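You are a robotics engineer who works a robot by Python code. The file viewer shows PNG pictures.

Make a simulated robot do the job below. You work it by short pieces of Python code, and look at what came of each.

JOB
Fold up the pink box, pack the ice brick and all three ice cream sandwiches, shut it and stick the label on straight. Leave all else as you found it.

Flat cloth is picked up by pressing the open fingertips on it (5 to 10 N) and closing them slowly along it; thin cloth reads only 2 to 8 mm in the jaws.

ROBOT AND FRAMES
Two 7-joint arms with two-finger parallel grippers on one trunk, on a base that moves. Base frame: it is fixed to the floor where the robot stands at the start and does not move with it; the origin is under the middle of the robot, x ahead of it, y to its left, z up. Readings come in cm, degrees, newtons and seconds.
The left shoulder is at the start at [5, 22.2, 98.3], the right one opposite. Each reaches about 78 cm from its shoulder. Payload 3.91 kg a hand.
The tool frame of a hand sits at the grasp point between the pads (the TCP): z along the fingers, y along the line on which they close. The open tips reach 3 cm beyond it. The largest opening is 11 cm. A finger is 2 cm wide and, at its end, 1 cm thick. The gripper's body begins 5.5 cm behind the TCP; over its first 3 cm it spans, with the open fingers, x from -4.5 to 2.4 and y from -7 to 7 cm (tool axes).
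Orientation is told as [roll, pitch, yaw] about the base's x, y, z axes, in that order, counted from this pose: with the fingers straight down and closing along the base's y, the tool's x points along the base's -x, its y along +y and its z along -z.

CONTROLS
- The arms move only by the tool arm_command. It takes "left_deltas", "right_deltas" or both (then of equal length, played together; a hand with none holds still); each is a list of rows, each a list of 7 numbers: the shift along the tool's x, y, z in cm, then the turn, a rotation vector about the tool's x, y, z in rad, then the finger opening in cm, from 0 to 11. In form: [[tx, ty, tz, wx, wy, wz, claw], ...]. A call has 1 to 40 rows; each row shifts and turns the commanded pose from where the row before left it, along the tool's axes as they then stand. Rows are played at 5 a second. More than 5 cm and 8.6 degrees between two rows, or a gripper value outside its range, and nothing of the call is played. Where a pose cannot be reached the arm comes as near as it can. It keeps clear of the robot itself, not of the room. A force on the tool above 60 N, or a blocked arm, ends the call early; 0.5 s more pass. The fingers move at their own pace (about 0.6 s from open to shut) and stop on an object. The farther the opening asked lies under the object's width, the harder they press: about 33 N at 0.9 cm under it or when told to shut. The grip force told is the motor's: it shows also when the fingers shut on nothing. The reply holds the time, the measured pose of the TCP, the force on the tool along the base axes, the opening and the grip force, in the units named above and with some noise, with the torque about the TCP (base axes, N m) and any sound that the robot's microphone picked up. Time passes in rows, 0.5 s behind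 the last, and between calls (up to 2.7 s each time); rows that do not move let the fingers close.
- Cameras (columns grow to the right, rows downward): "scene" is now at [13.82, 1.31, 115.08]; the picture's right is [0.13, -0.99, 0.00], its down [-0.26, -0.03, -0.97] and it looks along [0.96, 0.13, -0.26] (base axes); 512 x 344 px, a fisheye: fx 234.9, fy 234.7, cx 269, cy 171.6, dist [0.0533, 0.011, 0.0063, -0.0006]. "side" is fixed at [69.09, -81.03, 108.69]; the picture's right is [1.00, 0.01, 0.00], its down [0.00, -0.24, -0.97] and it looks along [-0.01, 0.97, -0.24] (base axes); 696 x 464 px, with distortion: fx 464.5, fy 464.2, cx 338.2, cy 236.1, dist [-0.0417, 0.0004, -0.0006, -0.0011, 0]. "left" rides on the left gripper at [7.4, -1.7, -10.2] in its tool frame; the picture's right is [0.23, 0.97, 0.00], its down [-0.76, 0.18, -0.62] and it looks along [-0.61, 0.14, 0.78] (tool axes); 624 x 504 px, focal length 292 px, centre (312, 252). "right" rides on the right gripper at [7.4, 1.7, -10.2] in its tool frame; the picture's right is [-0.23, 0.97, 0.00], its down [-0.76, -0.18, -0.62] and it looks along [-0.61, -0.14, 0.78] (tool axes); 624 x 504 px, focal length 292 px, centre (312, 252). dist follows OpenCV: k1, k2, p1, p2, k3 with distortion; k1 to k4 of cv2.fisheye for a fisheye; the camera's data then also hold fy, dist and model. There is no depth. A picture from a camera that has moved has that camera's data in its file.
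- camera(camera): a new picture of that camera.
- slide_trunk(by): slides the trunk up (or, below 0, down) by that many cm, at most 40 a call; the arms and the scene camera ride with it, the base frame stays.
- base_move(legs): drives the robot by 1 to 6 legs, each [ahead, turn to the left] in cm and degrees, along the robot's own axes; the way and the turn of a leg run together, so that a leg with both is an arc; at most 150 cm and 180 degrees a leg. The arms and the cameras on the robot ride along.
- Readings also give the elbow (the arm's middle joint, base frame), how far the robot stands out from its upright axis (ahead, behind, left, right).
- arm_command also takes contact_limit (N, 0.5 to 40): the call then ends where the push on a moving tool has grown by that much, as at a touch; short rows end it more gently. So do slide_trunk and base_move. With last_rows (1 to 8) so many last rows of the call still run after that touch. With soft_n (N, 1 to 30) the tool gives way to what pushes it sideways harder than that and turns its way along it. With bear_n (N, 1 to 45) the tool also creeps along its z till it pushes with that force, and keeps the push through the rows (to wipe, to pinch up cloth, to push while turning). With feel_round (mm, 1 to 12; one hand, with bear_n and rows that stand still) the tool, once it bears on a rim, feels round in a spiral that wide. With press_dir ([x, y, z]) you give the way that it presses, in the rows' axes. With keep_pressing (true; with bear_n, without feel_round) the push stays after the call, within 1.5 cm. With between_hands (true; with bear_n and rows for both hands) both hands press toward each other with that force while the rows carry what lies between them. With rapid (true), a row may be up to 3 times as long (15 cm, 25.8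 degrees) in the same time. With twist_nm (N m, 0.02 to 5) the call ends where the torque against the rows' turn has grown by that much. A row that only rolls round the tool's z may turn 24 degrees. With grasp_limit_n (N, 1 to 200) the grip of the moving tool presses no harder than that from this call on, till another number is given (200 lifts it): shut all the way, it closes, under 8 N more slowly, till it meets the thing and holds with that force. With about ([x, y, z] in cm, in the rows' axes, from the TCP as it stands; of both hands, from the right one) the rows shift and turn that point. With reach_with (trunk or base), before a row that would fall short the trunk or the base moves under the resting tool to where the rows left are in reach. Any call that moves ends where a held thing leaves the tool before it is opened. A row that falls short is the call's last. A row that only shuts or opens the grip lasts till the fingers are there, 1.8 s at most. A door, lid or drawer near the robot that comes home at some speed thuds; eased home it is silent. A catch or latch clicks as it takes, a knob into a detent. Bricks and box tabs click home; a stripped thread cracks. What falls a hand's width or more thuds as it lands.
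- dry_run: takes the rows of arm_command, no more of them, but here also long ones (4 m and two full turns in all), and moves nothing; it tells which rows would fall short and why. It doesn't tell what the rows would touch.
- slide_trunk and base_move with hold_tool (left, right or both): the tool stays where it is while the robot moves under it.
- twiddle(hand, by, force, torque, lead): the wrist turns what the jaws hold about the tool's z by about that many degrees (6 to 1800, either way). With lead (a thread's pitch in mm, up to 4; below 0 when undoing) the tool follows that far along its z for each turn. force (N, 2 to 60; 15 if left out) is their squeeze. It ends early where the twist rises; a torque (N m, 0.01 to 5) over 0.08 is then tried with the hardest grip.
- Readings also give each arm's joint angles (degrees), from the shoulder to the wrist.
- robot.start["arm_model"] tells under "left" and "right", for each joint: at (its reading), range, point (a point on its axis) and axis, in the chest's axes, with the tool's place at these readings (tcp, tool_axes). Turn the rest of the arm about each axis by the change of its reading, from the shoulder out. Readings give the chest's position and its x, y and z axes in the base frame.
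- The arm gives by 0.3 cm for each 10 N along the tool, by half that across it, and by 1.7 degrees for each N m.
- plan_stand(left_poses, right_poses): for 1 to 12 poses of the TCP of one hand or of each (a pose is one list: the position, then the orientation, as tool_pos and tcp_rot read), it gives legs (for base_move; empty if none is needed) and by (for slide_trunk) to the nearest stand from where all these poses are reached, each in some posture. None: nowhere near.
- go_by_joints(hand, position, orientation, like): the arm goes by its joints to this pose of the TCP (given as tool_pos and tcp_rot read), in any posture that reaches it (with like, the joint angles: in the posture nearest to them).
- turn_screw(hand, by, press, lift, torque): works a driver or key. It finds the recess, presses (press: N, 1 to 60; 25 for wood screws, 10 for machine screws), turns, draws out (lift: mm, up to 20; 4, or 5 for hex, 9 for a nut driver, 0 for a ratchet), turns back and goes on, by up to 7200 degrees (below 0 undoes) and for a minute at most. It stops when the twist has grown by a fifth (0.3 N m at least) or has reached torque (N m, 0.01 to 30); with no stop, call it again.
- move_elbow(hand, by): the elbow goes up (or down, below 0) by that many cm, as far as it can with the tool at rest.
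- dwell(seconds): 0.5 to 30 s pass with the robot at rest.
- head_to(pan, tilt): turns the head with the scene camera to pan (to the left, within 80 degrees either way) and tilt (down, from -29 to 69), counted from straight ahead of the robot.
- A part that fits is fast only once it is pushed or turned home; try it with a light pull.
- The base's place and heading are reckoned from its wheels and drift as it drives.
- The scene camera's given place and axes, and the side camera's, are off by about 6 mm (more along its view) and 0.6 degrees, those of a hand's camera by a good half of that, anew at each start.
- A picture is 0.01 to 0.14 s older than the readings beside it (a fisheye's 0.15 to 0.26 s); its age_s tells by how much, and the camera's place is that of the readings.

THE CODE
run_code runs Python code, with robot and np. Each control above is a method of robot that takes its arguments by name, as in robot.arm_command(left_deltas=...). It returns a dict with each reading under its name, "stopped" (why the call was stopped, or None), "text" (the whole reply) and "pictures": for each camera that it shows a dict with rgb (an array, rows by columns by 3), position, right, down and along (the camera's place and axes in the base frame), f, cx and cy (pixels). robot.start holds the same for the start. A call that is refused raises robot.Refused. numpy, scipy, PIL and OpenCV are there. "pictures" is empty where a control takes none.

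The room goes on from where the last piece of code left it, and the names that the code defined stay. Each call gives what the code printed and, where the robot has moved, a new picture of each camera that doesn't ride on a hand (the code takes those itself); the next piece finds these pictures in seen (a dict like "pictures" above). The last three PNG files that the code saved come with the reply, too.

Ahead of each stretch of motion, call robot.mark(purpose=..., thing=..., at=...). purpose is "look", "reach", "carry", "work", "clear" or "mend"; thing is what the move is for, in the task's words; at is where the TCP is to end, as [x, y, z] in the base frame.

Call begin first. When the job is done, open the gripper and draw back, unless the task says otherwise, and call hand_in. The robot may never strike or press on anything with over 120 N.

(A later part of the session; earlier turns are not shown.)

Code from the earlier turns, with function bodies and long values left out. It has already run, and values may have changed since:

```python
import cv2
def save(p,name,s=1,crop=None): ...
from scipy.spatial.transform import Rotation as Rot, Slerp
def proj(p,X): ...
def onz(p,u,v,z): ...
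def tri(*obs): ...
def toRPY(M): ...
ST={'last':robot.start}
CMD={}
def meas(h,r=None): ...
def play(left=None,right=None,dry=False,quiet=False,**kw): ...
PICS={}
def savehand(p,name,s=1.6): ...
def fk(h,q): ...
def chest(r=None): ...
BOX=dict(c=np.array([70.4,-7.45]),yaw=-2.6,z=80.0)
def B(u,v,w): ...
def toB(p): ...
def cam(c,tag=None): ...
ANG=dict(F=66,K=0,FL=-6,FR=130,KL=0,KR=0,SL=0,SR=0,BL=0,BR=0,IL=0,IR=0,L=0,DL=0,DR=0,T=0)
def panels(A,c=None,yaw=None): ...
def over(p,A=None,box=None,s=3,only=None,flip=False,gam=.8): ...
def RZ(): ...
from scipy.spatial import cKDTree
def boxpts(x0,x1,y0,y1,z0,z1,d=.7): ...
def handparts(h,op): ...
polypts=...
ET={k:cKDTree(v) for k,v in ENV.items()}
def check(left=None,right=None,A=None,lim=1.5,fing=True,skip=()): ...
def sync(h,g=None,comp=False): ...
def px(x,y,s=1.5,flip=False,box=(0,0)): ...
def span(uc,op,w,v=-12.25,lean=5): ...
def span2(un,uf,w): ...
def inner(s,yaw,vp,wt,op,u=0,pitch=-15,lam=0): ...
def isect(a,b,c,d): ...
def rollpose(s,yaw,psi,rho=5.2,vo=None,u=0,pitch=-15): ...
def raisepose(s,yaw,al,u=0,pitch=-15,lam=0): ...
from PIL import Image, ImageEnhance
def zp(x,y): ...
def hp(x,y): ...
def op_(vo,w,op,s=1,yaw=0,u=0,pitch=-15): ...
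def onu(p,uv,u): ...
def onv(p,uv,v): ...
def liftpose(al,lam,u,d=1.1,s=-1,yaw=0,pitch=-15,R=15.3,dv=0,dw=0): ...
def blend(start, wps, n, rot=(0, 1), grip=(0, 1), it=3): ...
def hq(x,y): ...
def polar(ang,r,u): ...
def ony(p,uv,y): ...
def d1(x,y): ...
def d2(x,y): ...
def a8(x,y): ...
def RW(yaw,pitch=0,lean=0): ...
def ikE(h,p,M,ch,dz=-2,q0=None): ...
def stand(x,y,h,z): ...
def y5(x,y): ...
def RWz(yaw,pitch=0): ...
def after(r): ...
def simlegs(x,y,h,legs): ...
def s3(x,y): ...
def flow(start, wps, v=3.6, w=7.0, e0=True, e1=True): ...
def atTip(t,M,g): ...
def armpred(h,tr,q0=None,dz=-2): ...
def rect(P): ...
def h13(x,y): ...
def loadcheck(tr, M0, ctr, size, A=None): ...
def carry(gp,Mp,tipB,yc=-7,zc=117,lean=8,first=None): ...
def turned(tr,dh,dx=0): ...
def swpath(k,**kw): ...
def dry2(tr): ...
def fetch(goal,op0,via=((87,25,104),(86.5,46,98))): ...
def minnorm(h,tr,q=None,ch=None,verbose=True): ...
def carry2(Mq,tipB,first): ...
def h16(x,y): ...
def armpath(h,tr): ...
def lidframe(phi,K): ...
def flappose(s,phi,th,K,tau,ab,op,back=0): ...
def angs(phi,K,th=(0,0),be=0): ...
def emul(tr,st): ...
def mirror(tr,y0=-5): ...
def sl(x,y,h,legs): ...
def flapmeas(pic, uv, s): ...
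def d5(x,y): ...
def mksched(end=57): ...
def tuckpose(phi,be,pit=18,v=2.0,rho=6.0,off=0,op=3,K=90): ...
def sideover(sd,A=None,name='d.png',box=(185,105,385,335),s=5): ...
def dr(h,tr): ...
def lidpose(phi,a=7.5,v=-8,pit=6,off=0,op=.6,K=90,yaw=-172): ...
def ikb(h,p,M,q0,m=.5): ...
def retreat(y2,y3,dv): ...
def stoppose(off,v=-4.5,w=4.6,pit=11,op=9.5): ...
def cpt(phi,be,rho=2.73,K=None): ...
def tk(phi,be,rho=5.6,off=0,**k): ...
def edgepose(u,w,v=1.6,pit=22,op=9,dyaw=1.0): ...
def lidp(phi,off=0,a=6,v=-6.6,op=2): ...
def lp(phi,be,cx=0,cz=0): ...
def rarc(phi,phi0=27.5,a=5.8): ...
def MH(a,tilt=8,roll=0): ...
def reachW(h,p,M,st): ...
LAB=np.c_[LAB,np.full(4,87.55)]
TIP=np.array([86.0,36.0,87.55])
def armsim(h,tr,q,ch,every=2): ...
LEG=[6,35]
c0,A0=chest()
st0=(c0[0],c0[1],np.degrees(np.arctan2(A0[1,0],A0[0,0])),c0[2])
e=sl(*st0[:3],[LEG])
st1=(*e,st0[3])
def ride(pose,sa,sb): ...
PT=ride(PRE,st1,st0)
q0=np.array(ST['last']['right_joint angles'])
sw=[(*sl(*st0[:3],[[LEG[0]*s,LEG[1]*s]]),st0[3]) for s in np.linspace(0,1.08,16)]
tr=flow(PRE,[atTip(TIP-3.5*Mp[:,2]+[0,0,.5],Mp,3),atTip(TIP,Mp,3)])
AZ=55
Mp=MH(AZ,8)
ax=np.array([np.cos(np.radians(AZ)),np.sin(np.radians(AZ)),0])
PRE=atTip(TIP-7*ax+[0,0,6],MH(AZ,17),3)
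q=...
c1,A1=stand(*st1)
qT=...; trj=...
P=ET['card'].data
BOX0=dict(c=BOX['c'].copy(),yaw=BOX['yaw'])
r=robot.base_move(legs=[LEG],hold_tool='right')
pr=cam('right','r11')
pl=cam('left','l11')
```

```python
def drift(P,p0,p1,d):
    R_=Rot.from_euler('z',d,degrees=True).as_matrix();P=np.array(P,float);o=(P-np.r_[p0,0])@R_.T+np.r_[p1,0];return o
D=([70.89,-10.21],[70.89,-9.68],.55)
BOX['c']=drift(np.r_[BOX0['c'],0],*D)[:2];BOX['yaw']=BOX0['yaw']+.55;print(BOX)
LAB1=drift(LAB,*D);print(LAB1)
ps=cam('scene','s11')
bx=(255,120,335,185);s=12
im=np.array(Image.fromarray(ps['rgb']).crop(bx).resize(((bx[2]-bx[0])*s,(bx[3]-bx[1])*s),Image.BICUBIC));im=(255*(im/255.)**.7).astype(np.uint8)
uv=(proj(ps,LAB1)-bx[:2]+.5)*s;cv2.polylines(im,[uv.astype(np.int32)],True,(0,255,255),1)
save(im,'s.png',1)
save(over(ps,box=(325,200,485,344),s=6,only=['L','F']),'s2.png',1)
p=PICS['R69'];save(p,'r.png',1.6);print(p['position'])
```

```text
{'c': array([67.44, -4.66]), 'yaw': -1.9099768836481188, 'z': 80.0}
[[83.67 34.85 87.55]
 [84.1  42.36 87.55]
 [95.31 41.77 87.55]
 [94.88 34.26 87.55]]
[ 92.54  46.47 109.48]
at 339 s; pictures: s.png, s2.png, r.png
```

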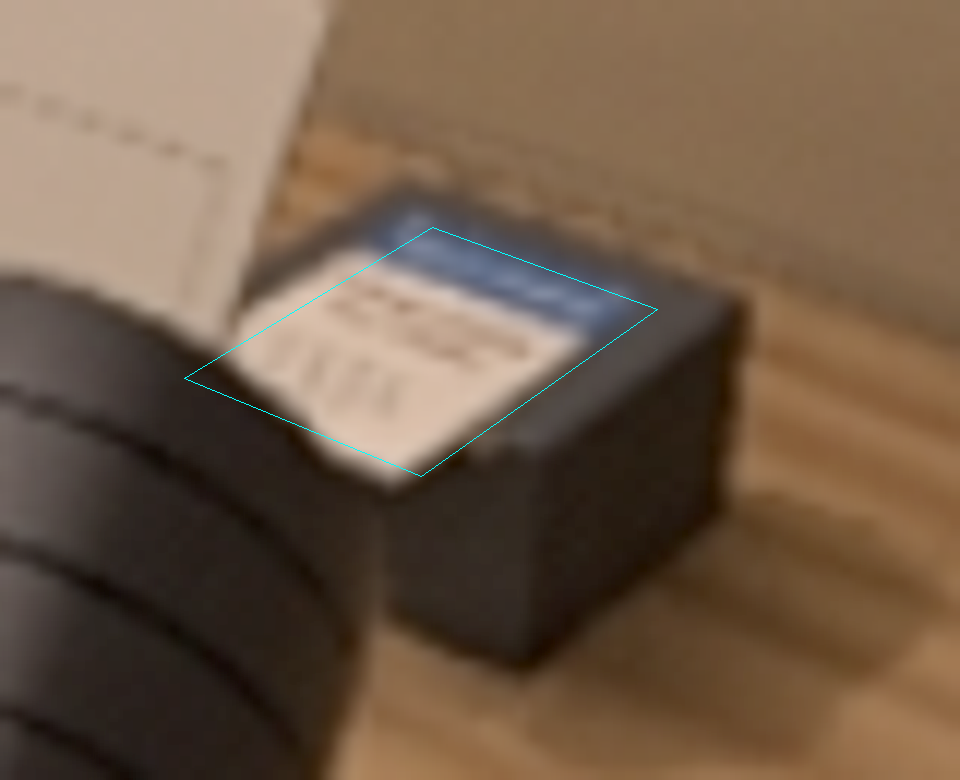

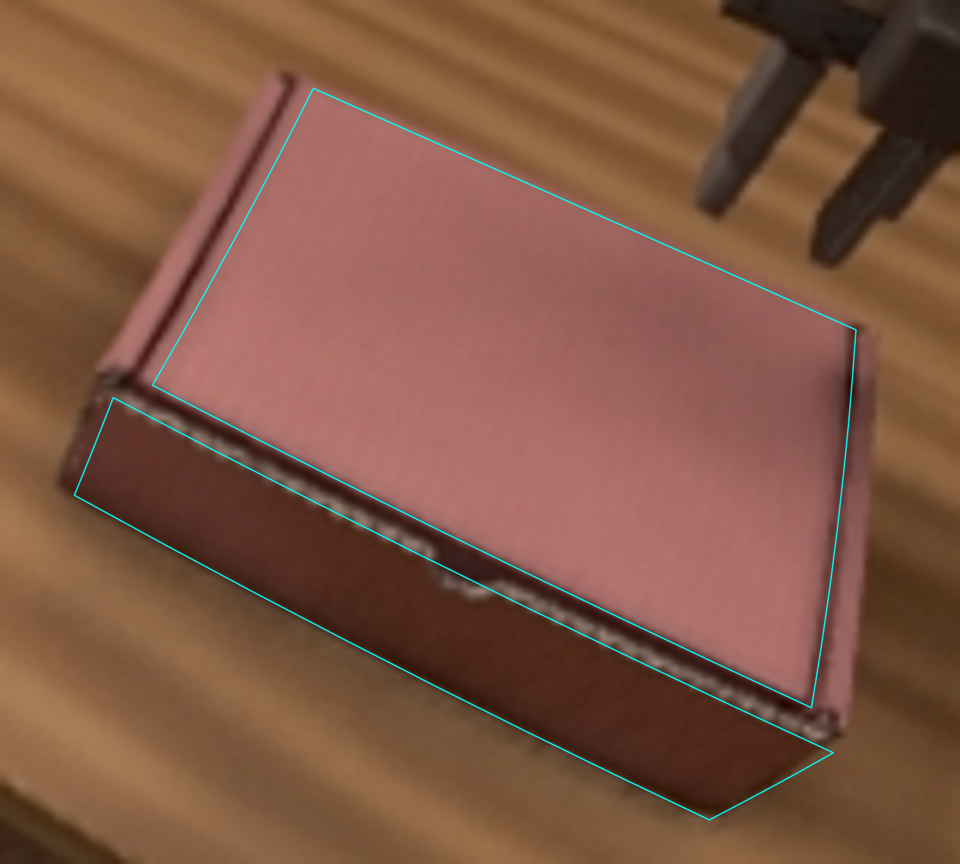

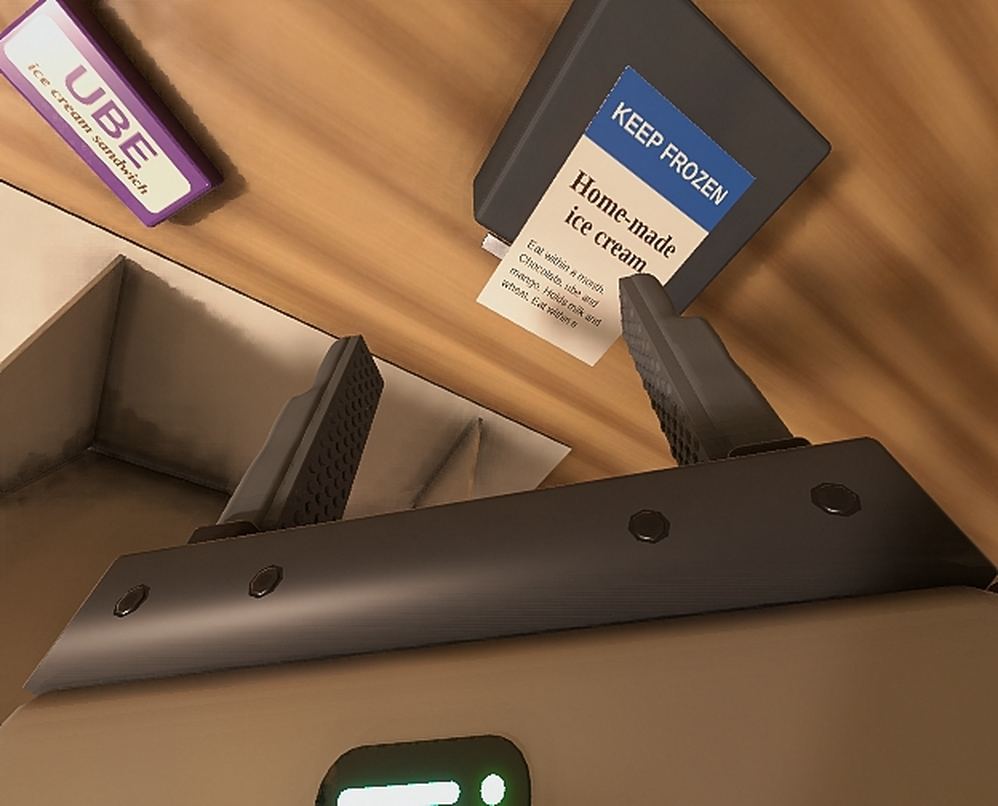

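```python
TIP=np.array([85.5,36.6,87.55])
c1,A1=chest();q=np.array(ST['last']['right_joint angles'],float)
MID=atTip([82,23,96],MH(AZ,18),3)
for dz in(5,3):
    res=ikE('right',MID[0],MID[1],(c1,A1),dz=dz,q0=[100,27,-127,88,-3,-35,30]);qT=res[1];print(res)
    trj=[]
    for s in np.linspace(0,1,14):
        a,Bm,pts=fk('right',q+s*(qT-q));trj.append((A1@a+c1,A1@Bm,3));print((A1@(a+3*Bm[:,2])+c1).round(0),end=' ')
    print();check(right=trj,lim=9,skip=('K','KL','KR','FL','FR','DL','DR','BL','BR','IL','IR','T'))
PRE=atTip(TIP-6*ax+[0,0,3.5],MH(AZ,13),3)
tr=flow(MID,[PRE,atTip(TIP-3*ax+[0,0,.3],Mp,3),atTip(TIP,Mp,3)])
qe=armsim('right',tr,qT,(c1,A1))
```

```text
(np.float64(0.0), array([ 106.,   44., -126.,  104.,   -1.,  -35.,   21.]), array([ 69., -20., 116.]), 22.2)
[ 71. -10.  93.] [70. -5. 93.] [68. -1. 93.] [67.  3. 94.] [66.  7. 95.] [66. 10. 96.] [67. 14. 97.] [68. 17. 98.] [69. 19. 99.] [ 72.  21. 100.] [ 74.  23. 100.] [77. 23. 99.] [80. 23. 98.] [82. 23. 96.] 
near: {'left fing-card': (8.4, 0), 'right fing-L': (5.1, 2), 'right fing-SR': (7.6, 0), 'right fing-SL': (6.2, 4), 'right fing-F': (8.9, 4), 'right fing-card': (6.2, 10), 'right body-SL': (6.5, 13), 'right body-L': (6.9, 13)}
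(np.float64(0.0), array([ 100.,   46., -119.,  104.,    2.,  -35.,   13.]), array([ 69., -21., 114.]), 22.2)
[ 71. -10.  93.] [70. -5. 93.] [68. -1. 93.] [67.  3. 94.] [66.  7. 95.] [66. 11. 96.] [66. 14. 98.] [67. 17. 99.] [ 69.  20. 100.] [ 71.  22. 100.] [ 74.  23. 100.] [77. 24. 99.] [80. 24. 98.] [82. 23. 95.] 
near: {'left fing-card': (8.4, 0), 'right fing-L': (5.1, 2), 'right fing-SR': (7.6, 0), 'right fing-SL': (6.3, 4), 'right fing-F': (8.9, 4), 'right fing-card': (5.7, 10), 'right body-L': (6.3, 13), 'right body-SL': (5.7, 13), 'right wrist-SL': (8.6, 13)}
0 [  99.   45. -118.  103.    1.  -35.   14.] [ 69. -20. 113.] card 21.5 box 14.7 err 0.4
2 [  93.   37. -114.   94.   -4.  -36.   18.] [ 69. -16. 111.] card 17.7 box 13.0 err 0.6
4 [  80.   27. -108.   78.  -20.  -36.   26.] [ 68. -11. 105.] card 14.4 box 8.5 err 0.2
6 [  74.   19. -104.   61.  -33.  -29.   35.] [ 66.  -8. 102.] card 13.9 box 6.9 err 0.6
7 [  74.   17. -103.   57.  -34.  -27.   36.] [ 66.  -7. 102.] card 13.6 box 7.5 err 0.4
at 339 s; pictures: none, as the robot has not moved
```

```python
MID=atTip([82.5,22.5,96],MH(AZ,18),3)
qT=ikE('right',MID[0],MID[1],(c1,A1),dz=6,q0=[106,44,-126,104,-1,-35,21])[1];print(qT)
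robot.mark(purpose='reach',thing='label',at=[float(x) for x in MID[0]])
r=robot.go_by_joints(hand='right',position=[float(x) for x in MID[0]],orientation=[float(x) for x in toRPY(MID[1])],like=[float(x) for x in qT]);after(r)
print(r['right_joint angles'],r['right_elbow'])
pr=cam('right','r12')
im=np.array(Image.fromarray(pr['rgb']).resize((998,806),Image.BICUBIC))
uv=(proj(pr,LAB1)+.5)*1.6;cv2.polylines(im,[uv.astype(np.int32)],True,(0,255,255),1)
save(np.ascontiguousarray(np.rot90(im,-1)),'r.png',1);print(uv)
```

```text
[ 108.   43. -130.  104.   -3.  -34.   26.]
t=342.7 stop=None
 L pos [52.63, 20.91, 92.53] rot [0.6, 22.0, -145.7] F [0.4, -0.4, 0.2] w 9.04 gf 0.1
 R pos [80.89, 20.1, 96.98] rot [-72.0, -0.2, 144.9] F [-0.8, 0.6, 0.3] w 2.97 gf 0.1
  >stops so far: 2, the hardest at 72 N
['trunk travel left (down, up): [-34.8, 13.5]', 'robot x, y, heading: [22.05, -2.65, 36.6]', 'stands out: [64.5, 29.3, 33.3, 48.7]', 'chest position: [22.18, -2.59, 110.55]']
[108.9, 42.7, -130.5, 103.5, -3.4, -33.7, 26.5] [68.74, -19.98, 116.84]
[[592.92 300.46]
 [558.6  316.74]
 [505.79 171.76]
 [526.94 114.61]]
at 343 s; pictures: scene, side, r.png
```

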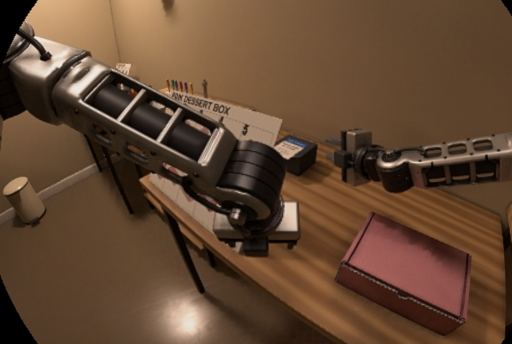

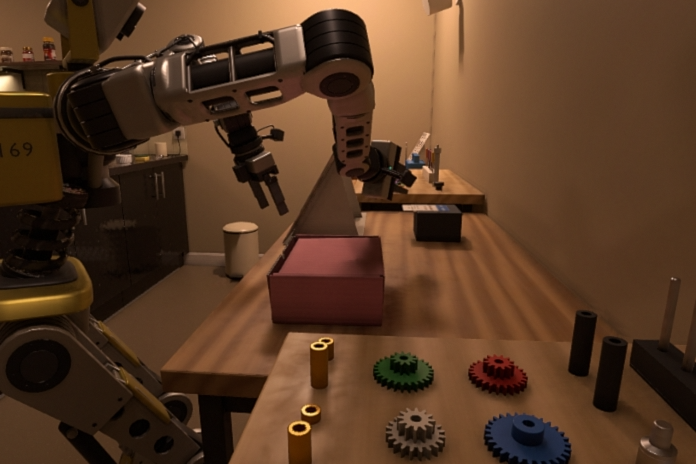

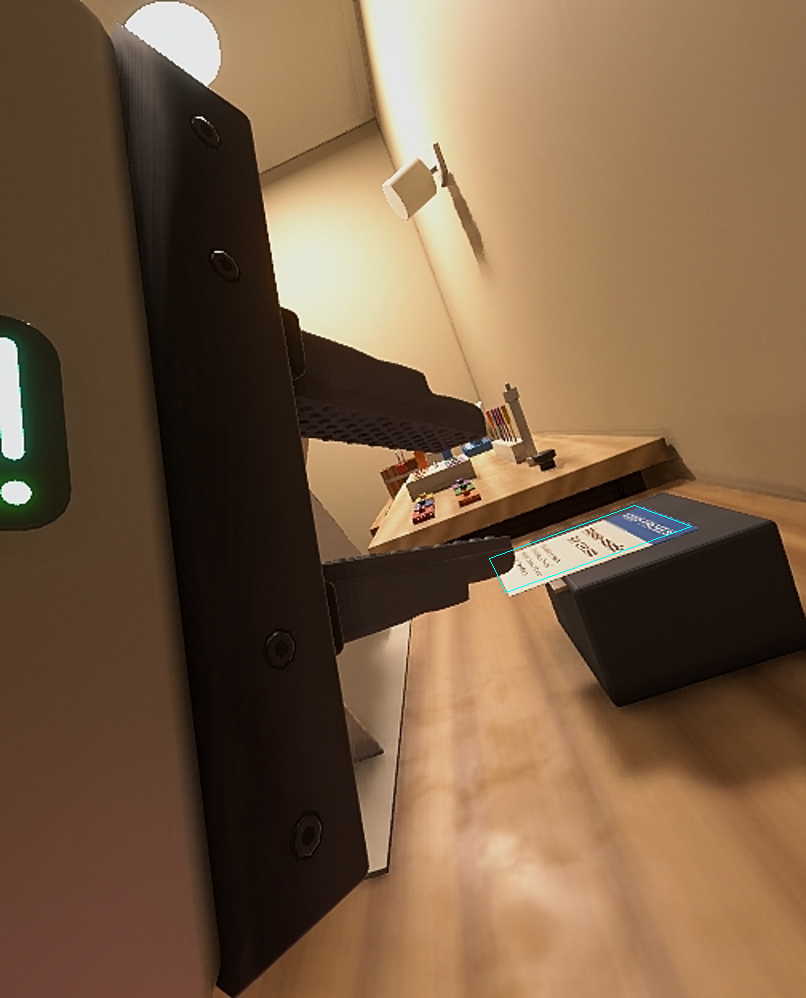

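```python
sync('right',3)
PRE=atTip(TIP-5.2*ax+[0,0,1.2],MH(AZ,10),3)
tr=flow(tuple(CMD['right']),[(atTip(TIP-8*ax+[1.3,0,3.8],MH(AZ,13),3)[0],None,None),PRE])
qe=armsim('right',tr,np.array(ST['last']['right_joint angles']),chest())
check(right=tr,lim=3.5);ok=dr('right',tr);print(ok)
if 'every row' in ok:
    robot.mark(purpose='reach',thing='label',at=[float(x) for x in PRE[0]])
    r=play(right=tr);print(r['right_joint angles'],r['right_elbow'])
    pr=cam('right','r13')
    def rview(p,pts=None,s=1.6,box=None,name='r.png',gam=.8):
        box=box or (0,0,624,504)
        im=np.array(Image.fromarray(p['rgb']).crop(box).resize((int((box[2]-box[0])*s),int((box[3]-box[1])*s)),Image.BICUBIC));im=(255*(im/255.)**gam).astype(np.uint8)
        for P in (pts or []):
            uv=(proj(p,P)-box[:2]+.5)*s;cv2.polylines(im,[(uv*8).astype(np.int32)],True,(0,255,255),1,cv2.LINE_AA,3)
        save(np.ascontiguousarray(np.rot90(im,-1)),name,1);H_=im.shape[0]
        return lambda x,y: np.array([y/s-.5+box[0],(H_-x)/s-.5+box[1]])
    f13=rview(pr,[LAB1])
```

```text
0 [ 108.   42. -130.  103.   -4.  -34.   27.] [ 69. -19. 116.] card 22.2 box 15.1 err 0.2
2 [ 100.   36. -126.   96.   -9.  -37.   31.] [ 69. -16. 114.] card 19.0 box 11.8 err 0.7
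4 [  90.   28. -121.   84.  -18.  -39.   36.] [ 69. -11. 110.] card 15.8 box 9.3 err 0.2
6 [  86.   25. -120.   78.  -23.  -39.   39.] [ 68. -10. 108.] card 15.1 box 7.9 err 0.5
near: {'right wrist-L': (3.1, 6), 'right wrist-DL': (3.1, 6), 'right wrist-SL': (2.2, 6), 'right wrist-BL': (2.2, 6), 'right wrist-IL': (2.6, 6), 'right body-table': (3.3, 6)}
every row is in reach
t=344.5 stop=None
 L pos [52.63, 20.91, 92.53] rot [0.5, 21.9, -145.7] F [-0.5, 0.4, 0.0] w 9.04 gf 0.1
 R pos [80.75, 30.02, 89.17] rot [-80.0, 0.3, 144.9] F [-0.8, -0.3, 0.4] w 2.97 gf 0.1
  >right joints allow a turn about the tool's z of: [310.0, -230.0]
  >stops so far: 2, the hardest at 72 N
[83.5, 25.8, -115.3, 78.4, -22.4, -38.1, 34.0] [67.89, -10.74, 106.39]
at 345 s; pictures: scene, side, r.png
```

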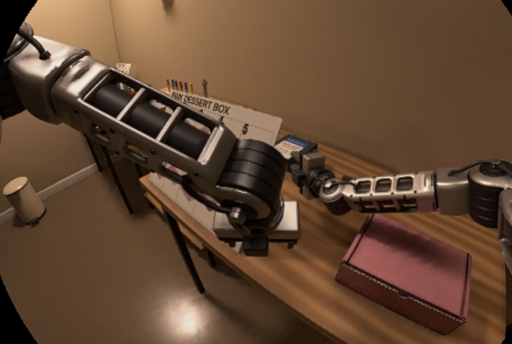

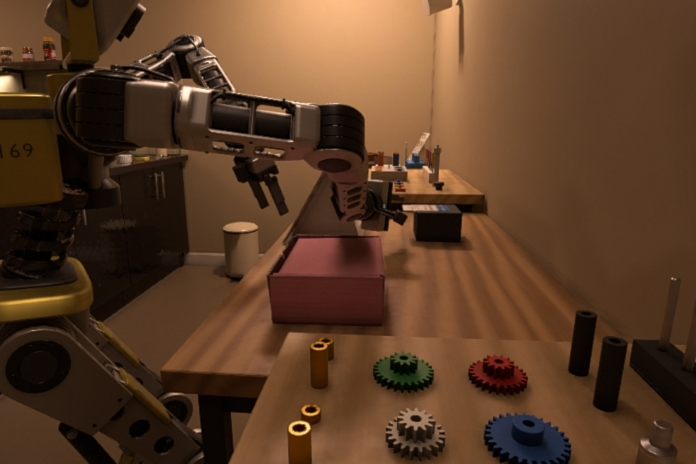

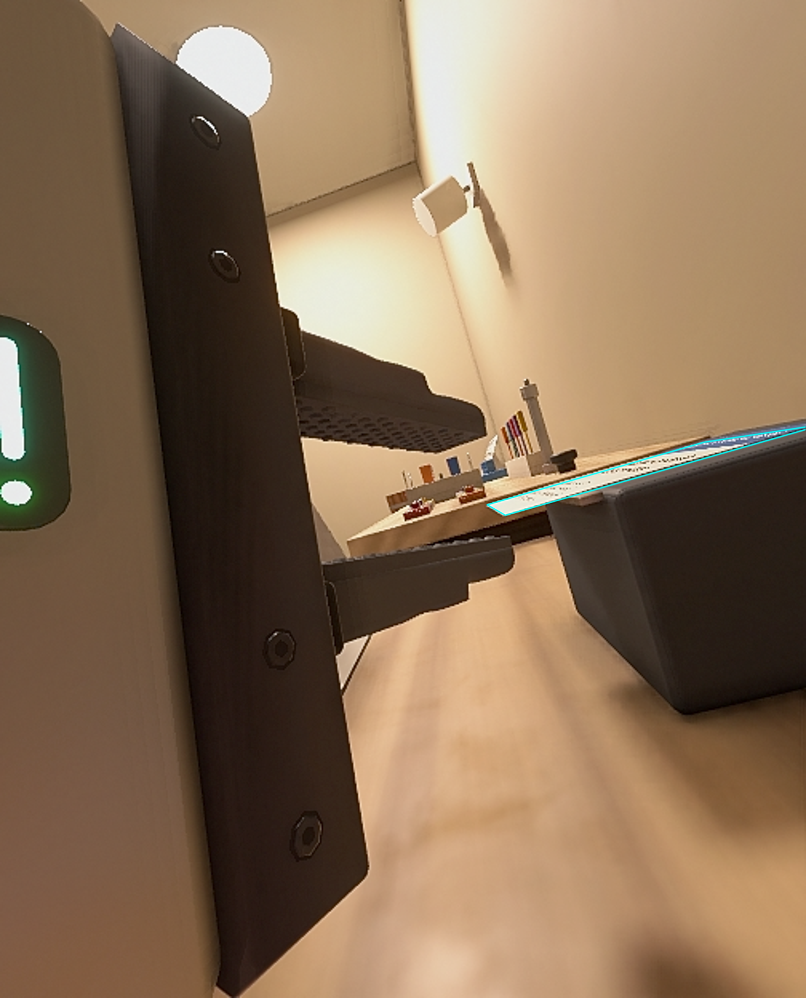

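```python
fa=rview(PICS['r12'],None,s=5.5,box=(305,55,395,215),name='a.png')
fb=rview(PICS['r13'],None,s=7,box=(265,90,335,215),name='b.png')
fc=rview(PICS['R69'],None,s=4,box=(280,20,500,250),name='c.png')
```

```text
at 345 s; pictures: a.png, b.png, c.png
```

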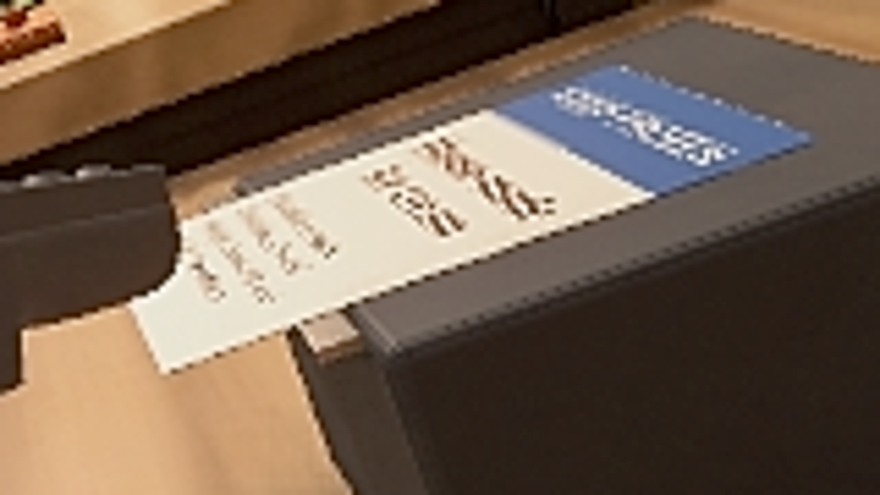

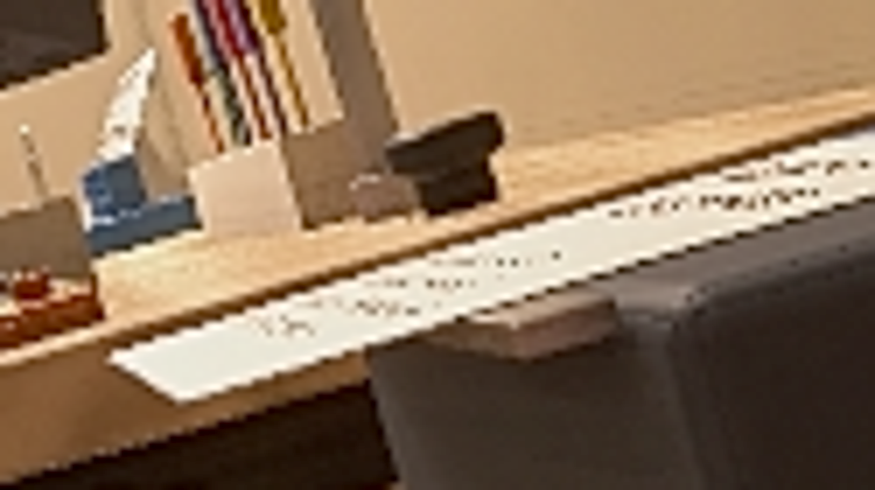

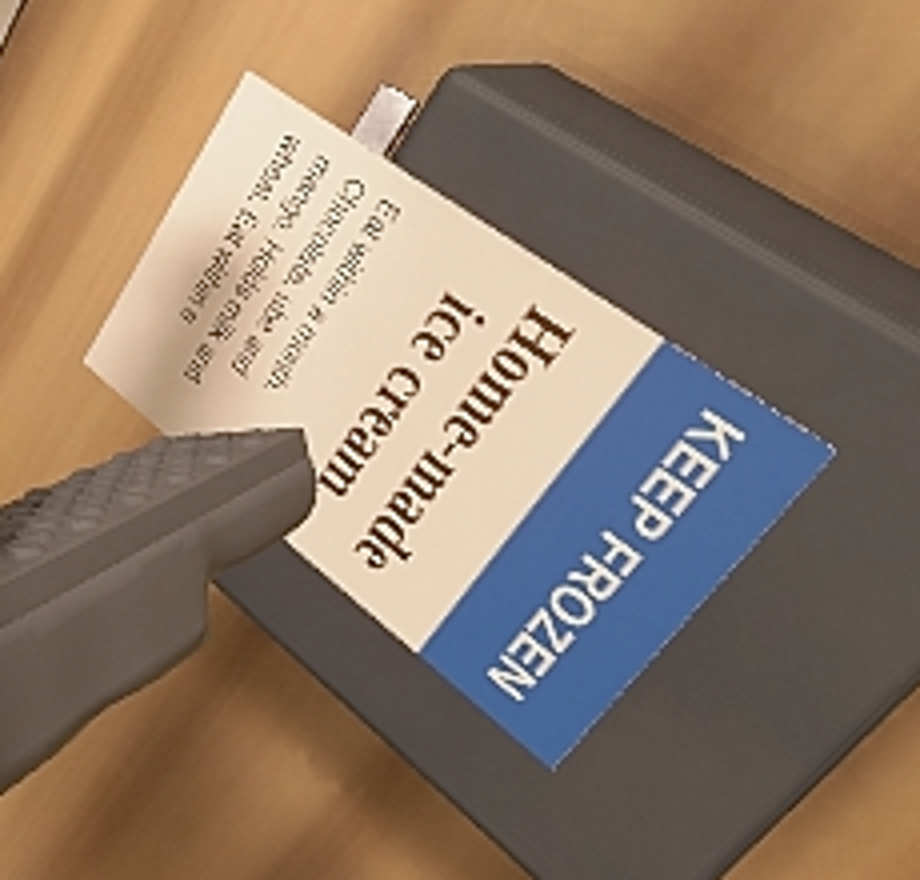

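```python
pa,pb,pc=PICS['r12'],PICS['r13'],PICS['R69']
NR=tri((pa,*fa(167,374)),(pb,*fb(180,404)));print('near right',NR)
BAR=tri((pa,*fa(319,350)),(pb,*fb(518,330)));print('bar corner top',BAR)
z=NR[0][2]
for zz in(z,87.55):
    print(zz,[onz(pa,*fa(*q),zz).round(2) for q in[(167,374),(813,139),(618,63)]],[onz(pb,*fb(*q),zz).round(2) for q in[(180,404),(106,356)]])
    Q=np.array([onz(pc,*fc(*q),zz) for q in[(84,362),(248,70),(836,451),(554,770)]]);print(Q.round(2));rect(Q)
    print('bar',[onz(pc,*fc(*q),zz-.1).round(2) for q in[(385,84),(352,130),(410,100),(395,160)]])
```

```text
near right (array([83.63, 34.1 , 87.57]), [0.18, 0.18])
bar corner top (array([86.  , 33.1 , 87.48]), [0.15, 0.15])
87.56976873478472 [array([83.79, 33.99, 87.57]), array([94.92, 33.65, 87.57]), array([95.47, 40.96, 87.57])] [array([83.5 , 34.44, 87.57]), array([83.94, 41.71, 87.57])]
[[83.47 34.04 87.57]
 [84.   41.65 87.57]
 [95.34 40.82 87.57]
 [94.87 33.21 87.57]]
centre [89.42 37.43] size [11.4   7.62] long dir -4.2
bar [array([86.53, 42.64, 87.47]), array([86.38, 41.57, 87.47]), array([87.08, 42.59, 87.47]), array([87.36, 41.46, 87.47])]
87.55 [array([83.8 , 34.04, 87.55]), array([94.94, 33.7 , 87.55]), array([95.5 , 41.02, 87.55])] [array([83.53, 34.62, 87.55]), array([83.97, 41.97, 87.55])]
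[[83.47 34.03 87.55]
 [83.99 41.65 87.55]
 [95.34 40.81 87.55]
 [94.87 33.2  87.55]]
centre [89.42 37.42] size [11.41  7.63] long dir -4.2
bar [array([86.53, 42.64, 87.45]), array([86.38, 41.57, 87.45]), array([87.08, 42.59, 87.45]), array([87.35, 41.46, 87.45])]
at 345 s; pictures: none, as the robot has not moved
```

```python
d_=np.radians(-3.6);eu=np.array([np.cos(d_),np.sin(d_),0]);ev=np.array([-np.sin(d_),np.cos(d_),0])
N0=np.array([83.63,34.2,87.57]);LAB2=np.array([N0,N0+7.62*ev,N0+7.62*ev+11.4*eu,N0+11.4*eu])
TIP=np.array([85.0,36.5,87.45])
tr=flow(tuple(CMD['right']),[atTip([82.9,33.3,87.8],MH(AZ,8.5),3),atTip(TIP,Mp,2.6)],v=1.2)
qe=armsim('right',tr,np.array(ST['last']['right_joint angles']),chest(),every=3)
check(right=tr,lim=3);ok=dr('right',tr);print(ok)
if 'every row' in ok:
    robot.mark(purpose='reach',thing='label',at=[float(x) for x in tr[-1][0]])
    r=play(right=tr,contact_limit=4);print(r['right_joint angles'],r['right_elbow'])
    p,M=meas('right');print('tip',(p+3*M[:,2]).round(2))
    pr=cam('right','r14');f14=rview(pr,[LAB2],s=2.6,box=(170,0,480,380))
```

```text
0 [  83.   26. -115.   78.  -24.  -38.   35.] [ 68. -11. 106.] card 15.1 box 7.6 err 0.3
3 [  80.   21. -113.   69.  -28.  -36.   39.] [ 67.  -9. 105.] card 14.3 box 7.6 err 0.7
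6 [  78.   17. -112.   60.  -31.  -31.   42.] [ 66.  -6. 104.] card 13.6 box 7.6 err 0.4
7 [  78.   16. -112.   59.  -31.  -31.   42.] [ 66.  -6. 104.] card 13.5 box 7.8 err 0.6
near: {'right wrist-SL': (2.0, 1), 'right wrist-BL': (1.9, 1), 'right wrist-IL': (2.4, 1), 'right body-table': (1.7, 5), 'right body-card': (2.2, 3), 'right wrist-L': (2.9, 1), 'right wrist-DL': (2.9, 1), 'right wrist-KL': (2.8, 2), 'right fing-printer': (1.8, 7)}
every row is in reach
t=347.5 stop=None
 L pos [52.64, 20.9, 92.53] rot [0.5, 21.9, -145.7] F [-0.4, -0.8, 0.0] w 9.04 gf 0.0
 R pos [83.22, 34.02, 87.89] rot [-82.0, 0.0, 145.1] F [-0.2, -0.4, -0.6] w 2.62 gf 0.0
  >right joints allow a turn about the tool's z of: [320.0, -240.0]
  >stops so far: 2, the hardest at 72 N
[77.8, 16.5, -111.8, 58.8, -31.8, -30.9, 42.5] [66.14, -6.18, 103.74]
tip [84.92 36.46 87.47]
at 348 s; pictures: scene, side, r.png
```

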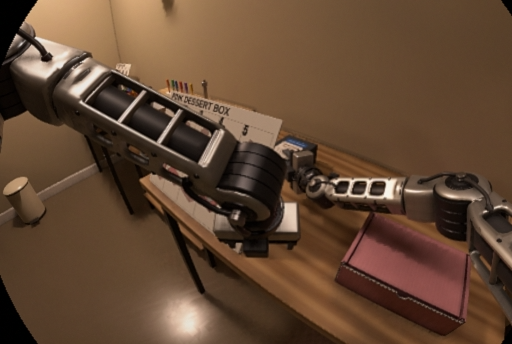

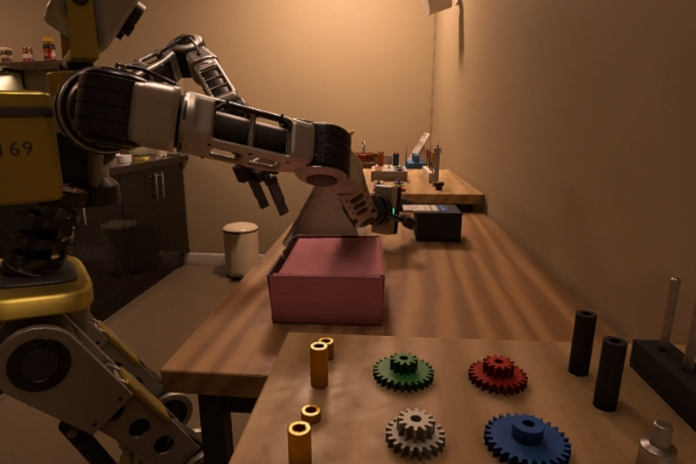

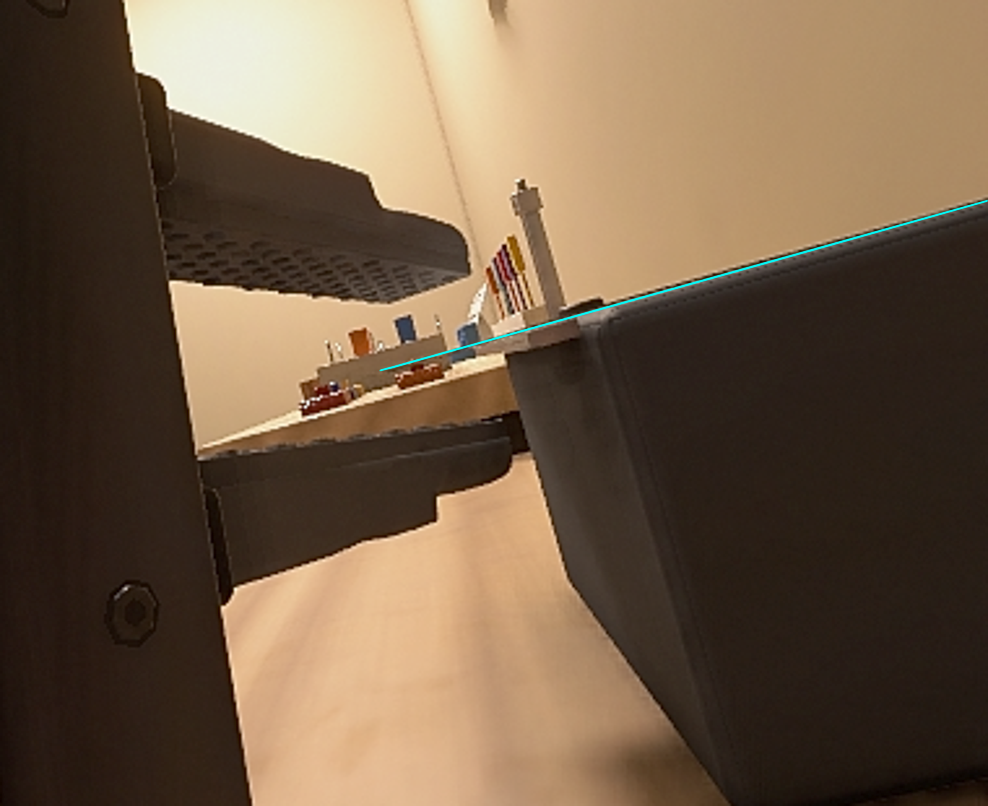

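```python
Rc=CMD['right']
robot.mark(purpose='reach',thing='label',at=[float(x) for x in Rc[0]])
r=play(right=[(Rc[0],Rc[1],0)],grasp_limit_n=20)
print(r['right_moment'])
pr=cam('right','r15');f=rview(pr,None,s=2.6,box=(170,0,480,380),name='a.png')
if not r['stopped'] and np.linalg.norm(r['right_force'])<15:
    Rc=CMD['right']
    tr=flow(tuple(Rc),[(Rc[0]+[-.1,-.1,1.5],Rc[1],0),(Rc[0]+[-.3,-.8,4],Rc[1],0)],v=.6)
    robot.mark(purpose='carry',thing='label',at=[float(x) for x in tr[-1][0]])
    r=play(right=tr,contact_limit=12)
    pr=cam('right','r16');f16=rview(pr,None,s=1.6)
    pd=cam('side','d16');save(np.array(Image.fromarray(pd['rgb']).crop((345,165,485,265)).resize((1120,800),Image.BICUBIC)),'d.png',1)
```

```text
t=348.6 stop=None
 L pos [52.6, 20.88, 92.56] rot [0.5, 22.0, -145.6] F [0.0, 0.2, 0.1] w 9.04 gf 0.0
 R pos [83.16, 34.09, 88.11] rot [-82.7, 0.2, 144.9] F [-0.6, -1.0, 5.1] w 0.01 gf 32.7
  >right joints allow a turn about the tool's z of: [320.0, -240.0]
  >stops so far: 2, the hardest at 72 N
[0.16, -0.21, 0.07]
t=351.1 stop=None
 L pos [52.63, 20.91, 92.53] rot [0.5, 22.0, -145.6] F [0.3, 0.0, -0.3] w 9.04 gf 0.0
 R pos [82.79, 33.32, 91.79] rot [-82.2, 0.1, 145.0] F [-0.1, -0.3, 0.1] w 0.00 gf 32.1
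  >right joints allow a turn about the tool's z of: [300.0, -240.0]
  >stops so far: 2, the hardest at 72 N
at 351 s; pictures: scene, side, a.png, r.png, d.png
```

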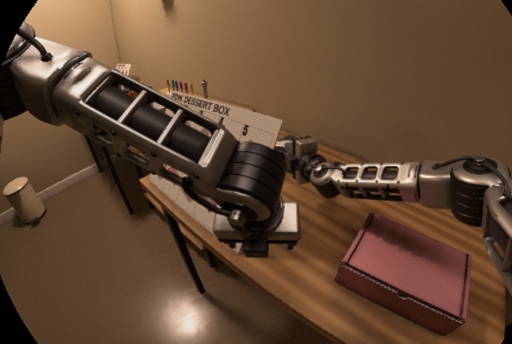

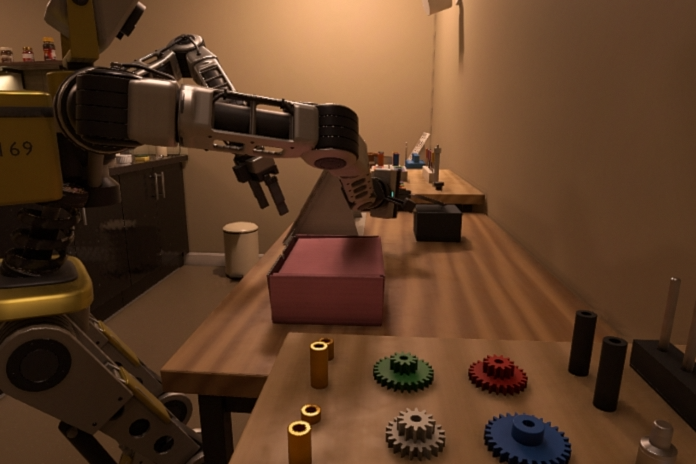

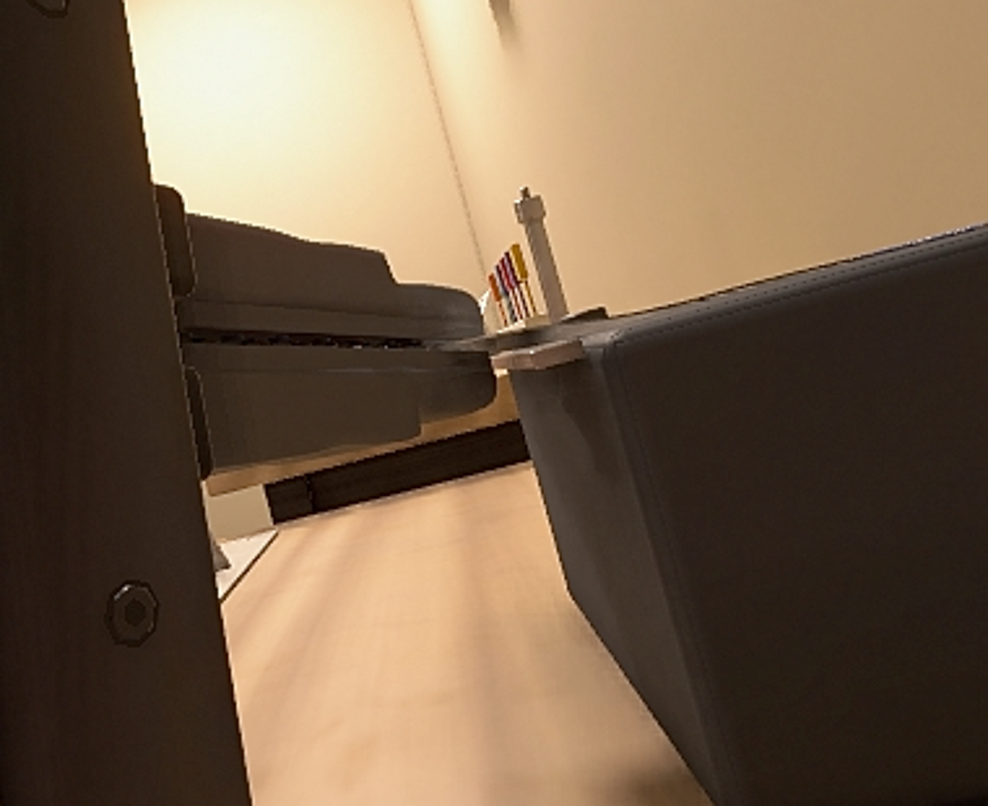

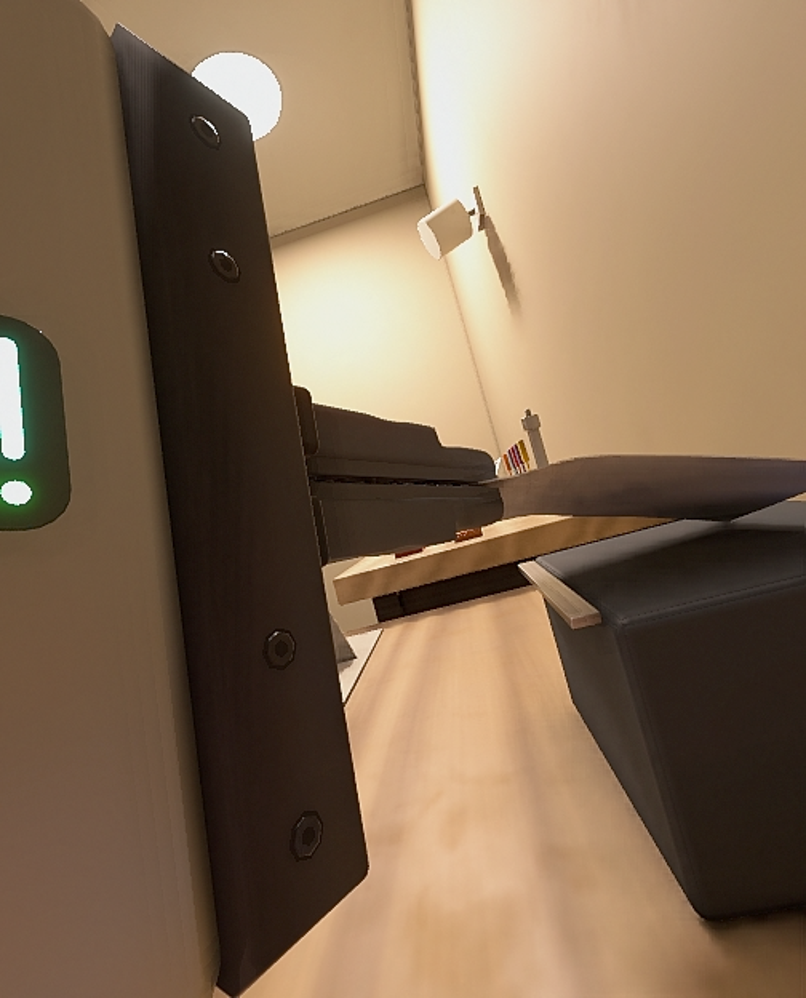

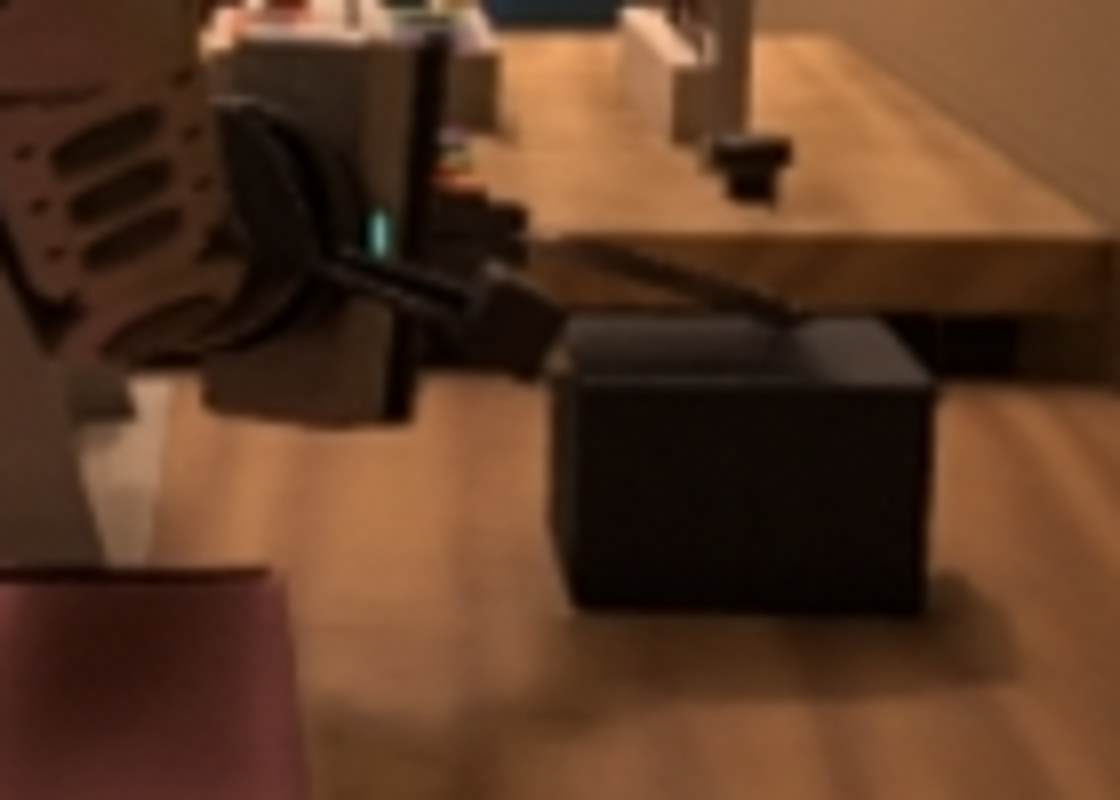

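```python
AL=58.6
def ML(th,gam=0,dy=0): return RZ()@Rot.from_euler('z',dy,degrees=True).as_matrix()@Rot.from_euler('y',th,degrees=True).as_matrix()@Rot.from_euler('x',-gam,degrees=True).as_matrix()@MH(AL,0)
bxT=cKDTree(np.concatenate([polypts(P) for k,P in panels(ANG).items() if k in('L','F','K','SL','SR','BR','FR')]))
Bd=np.concatenate([boxpts(-2.4,2.4,-7,7,-11.5,-5.5,.3),boxpts(-4.5,-2.4,-2,2,-10.5,-5.5,.4)])
for th,h,fs in[(25,2.6,.5),(35,3,.8),(40,3.2,.9),(40,3.8,1.0),(45,3.5,1.1),(45,4.2,1.3),(50,4,1.4),(55,4.5,1.7)]:
    o=[]
    for gam in(0,3):
        p,M,_=atTip(B(-4.55+fs,-3.32,7.4+h),ML(th,gam),0);W=Bd@M.T+p
        Wb=np.array([toB(x) for x in W]);ins=((Wb[:,0]>-8.8)&(Wb[:,1]>-12.4)&(Wb[:,2]<7.7)).sum()
        F_=handparts('right',1.2)['fing']@M.T+p
        o.append((round(float(bxT.query(W)[0].min()),2),int(ins),round(float(bxT.query(F_)[0].min()),2)))
    print(th,h,o)
HOLD=atTip([81,5,99.5],ML(18),0)
tr=flow(tuple(CMD['right']),[(atTip([84.3,33.5,95.5],ML(5),0)[0],None,None),atTip([83.2,23,98.5],ML(9),0),HOLD])
q=armsim('right',tr,np.array(ST['last']['right_joint angles']),chest(),every=3)
check(right=tr,lim=4);print(dr('right',tr))
c1,A1=chest();stA=(c1[0],c1[1],36.6,c1[2]);LEG2=[-6,-35]
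sw=[(*sl(*stA[:3],[[LEG2[0]*s,LEG2[1]*s]]),stA[3]) for s in np.linspace(0,1.05,15)]
for i,s in enumerate(sw):
    o=minnorm('right',[HOLD],q=q,ch=stand(*s),verbose=False)[0];q=o[0]
    if i%3==0 or i==14: print(np.round(s,1),o)
check(right=[HOLD],left=[ride(tuple(CMD['left']),stA,s) for s in sw],lim=2.6)
PL=atTip(B(-3.5,-3.32,11.2),ML(42),0)
tr2=flow(HOLD,[atTip(B(-2,-3,15),ML(35),0),PL]);armsim('right',tr2,q,stand(*sw[-1]),every=3)
```

```text
25 2.6 [(0.03, 33, 1.04), (0.05, 26, 1.08)]
35 3 [(0.27, 1, 1.45), (0.16, 2, 1.48)]
40 3.2 [(0.73, 0, 1.68), (0.7, 0, 1.71)]
40 3.8 [(1.03, 0, 2.27), (1.0, 0, 2.3)]
45 3.5 [(1.3, 0, 2.02), (1.27, 0, 2.04)]
45 4.2 [(1.64, 0, 2.71), (1.66, 0, 2.73)]
50 4 [(2.02, 0, 2.56), (2.03, 0, 2.58)]
55 4.5 [(2.88, 0, 3.13), (2.97, 0, 3.15)]
0 [  85.   22. -113.   69.  -22.  -32.   35.] [ 68.  -8. 107.] card 12.6 box 11.3 err 0.8
3 [  91.   37. -112.   90.  -21.  -35.   35.] [ 69. -16. 110.] card 18.1 box 12.7 err 0.4
6 [  93.   59. -112.  109.  -25.  -32.   37.] [ 68. -27. 111.] card 28.4 box 14.0 err 0.4
9 [  98.   81. -115.  121.  -25.  -21.   35.] [ 62. -37. 111.] card 38.6 box 15.5 err 0.6
11 [  99.   87. -115.  123.  -24.  -16.   34.] [ 60. -40. 110.] card 41.5 box 15.9 err 0.4
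near: {}
every row is in reach
[ 22.2  -2.6  36.6 110.6] (array([  99.,   88., -115.,  124.,  -24.,  -16.,   34.]), array([ 60., -40., 110.]), 41.5)
[ 21.1  -3.4  28.7 110.6] (array([  96.,   71., -112.,  115.,  -28.,  -16.,   42.]), array([ 59., -39., 111.]), 41.5)
[ 19.8  -3.9  20.9 110.6] (array([  92.,   56., -107.,  105.,  -30.,  -13.,   45.]), array([ 58., -39., 111.]), 41.5)
[ 18.5  -4.3  13.  110.6] (array([  88.,   42., -102.,   93.,  -33.,   -7.,   48.]), array([ 55., -38., 109.]), 41.5)
[ 17.2  -4.5   5.1 110.6] (array([ 84.,  28., -95.,  79., -36.,   2.,  47.]), array([ 52., -36., 107.]), 41.5)
[ 16.3  -4.6  -0.1 110.6] (array([ 81.,  18., -89.,  69., -38.,   8.,  44.]), array([ 50., -34., 106.]), 41.5)
near: {}
0 [ 81.  20. -90.  71. -37.   7.  46.] [ 50. -35. 106.] card 42.1 box 15.7 err 0.4
3 [  88.   35. -100.   93.  -34.    1.   52.] [ 47. -43. 109.] card 48.1 box 16.4 err 0.6
6 [  92.   51. -109.  112.  -31.   -0.   55.] [ 41. -49. 111.] card 54.9 box 17.4 err 0.2
9 [  88.   53. -111.  114.  -30.    1.   56.] [ 41. -49. 109.] card 55.6 box 15.7 err 0.3
at 351 s; pictures: scene, side
```

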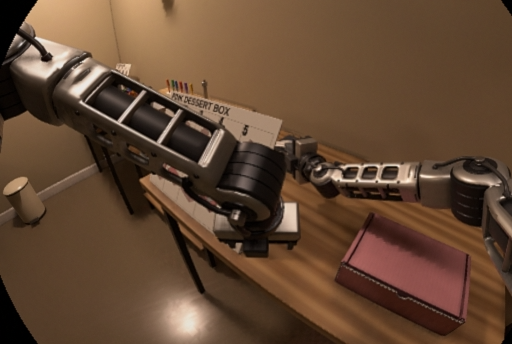

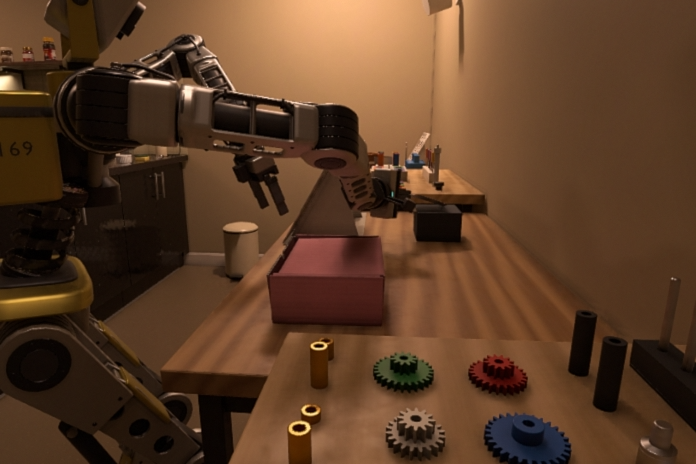

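```python
robot.mark(purpose='carry',thing='label',at=[float(x) for x in HOLD[0]])
r=play(right=tr);print(r['right_joint angles'],r['right_elbow'])
prA=cam('right','r17');pdA=cam('side','d17');psA=cam('scene','s17')
f17=rview(prA,None,s=1.6)
save(np.array(Image.fromarray(pdA['rgb']).crop((300,120,500,270)).resize((1000,750),Image.BICUBIC)),'d.png',1)
save(np.array(Image.fromarray(psA['rgb']).crop((330,110,512,250)).resize((1092,840),Image.BICUBIC)),'s.png',1)
```

```text
t=354.0 stop=None
 L pos [52.63, 20.91, 92.52] rot [0.5, 22.0, -145.5] F [0.8, -0.2, 0.7] w 9.04 gf 0.0
 R pos [79.37, 2.67, 99.96] rot [-80.2, -15.1, 145.7] F [-0.3, 0.2, -0.2] w 0.00 gf 32.8
  >right joints allow a turn about the tool's z of: [140.0, -210.0]
  >stops so far: 2, the hardest at 72 N
[99.6, 87.3, -115.4, 123.5, -21.8, -15.4, 31.6] [59.52, -39.11, 110.16]
at 354 s; pictures: scene, side, r.png, d.png, s.png
```

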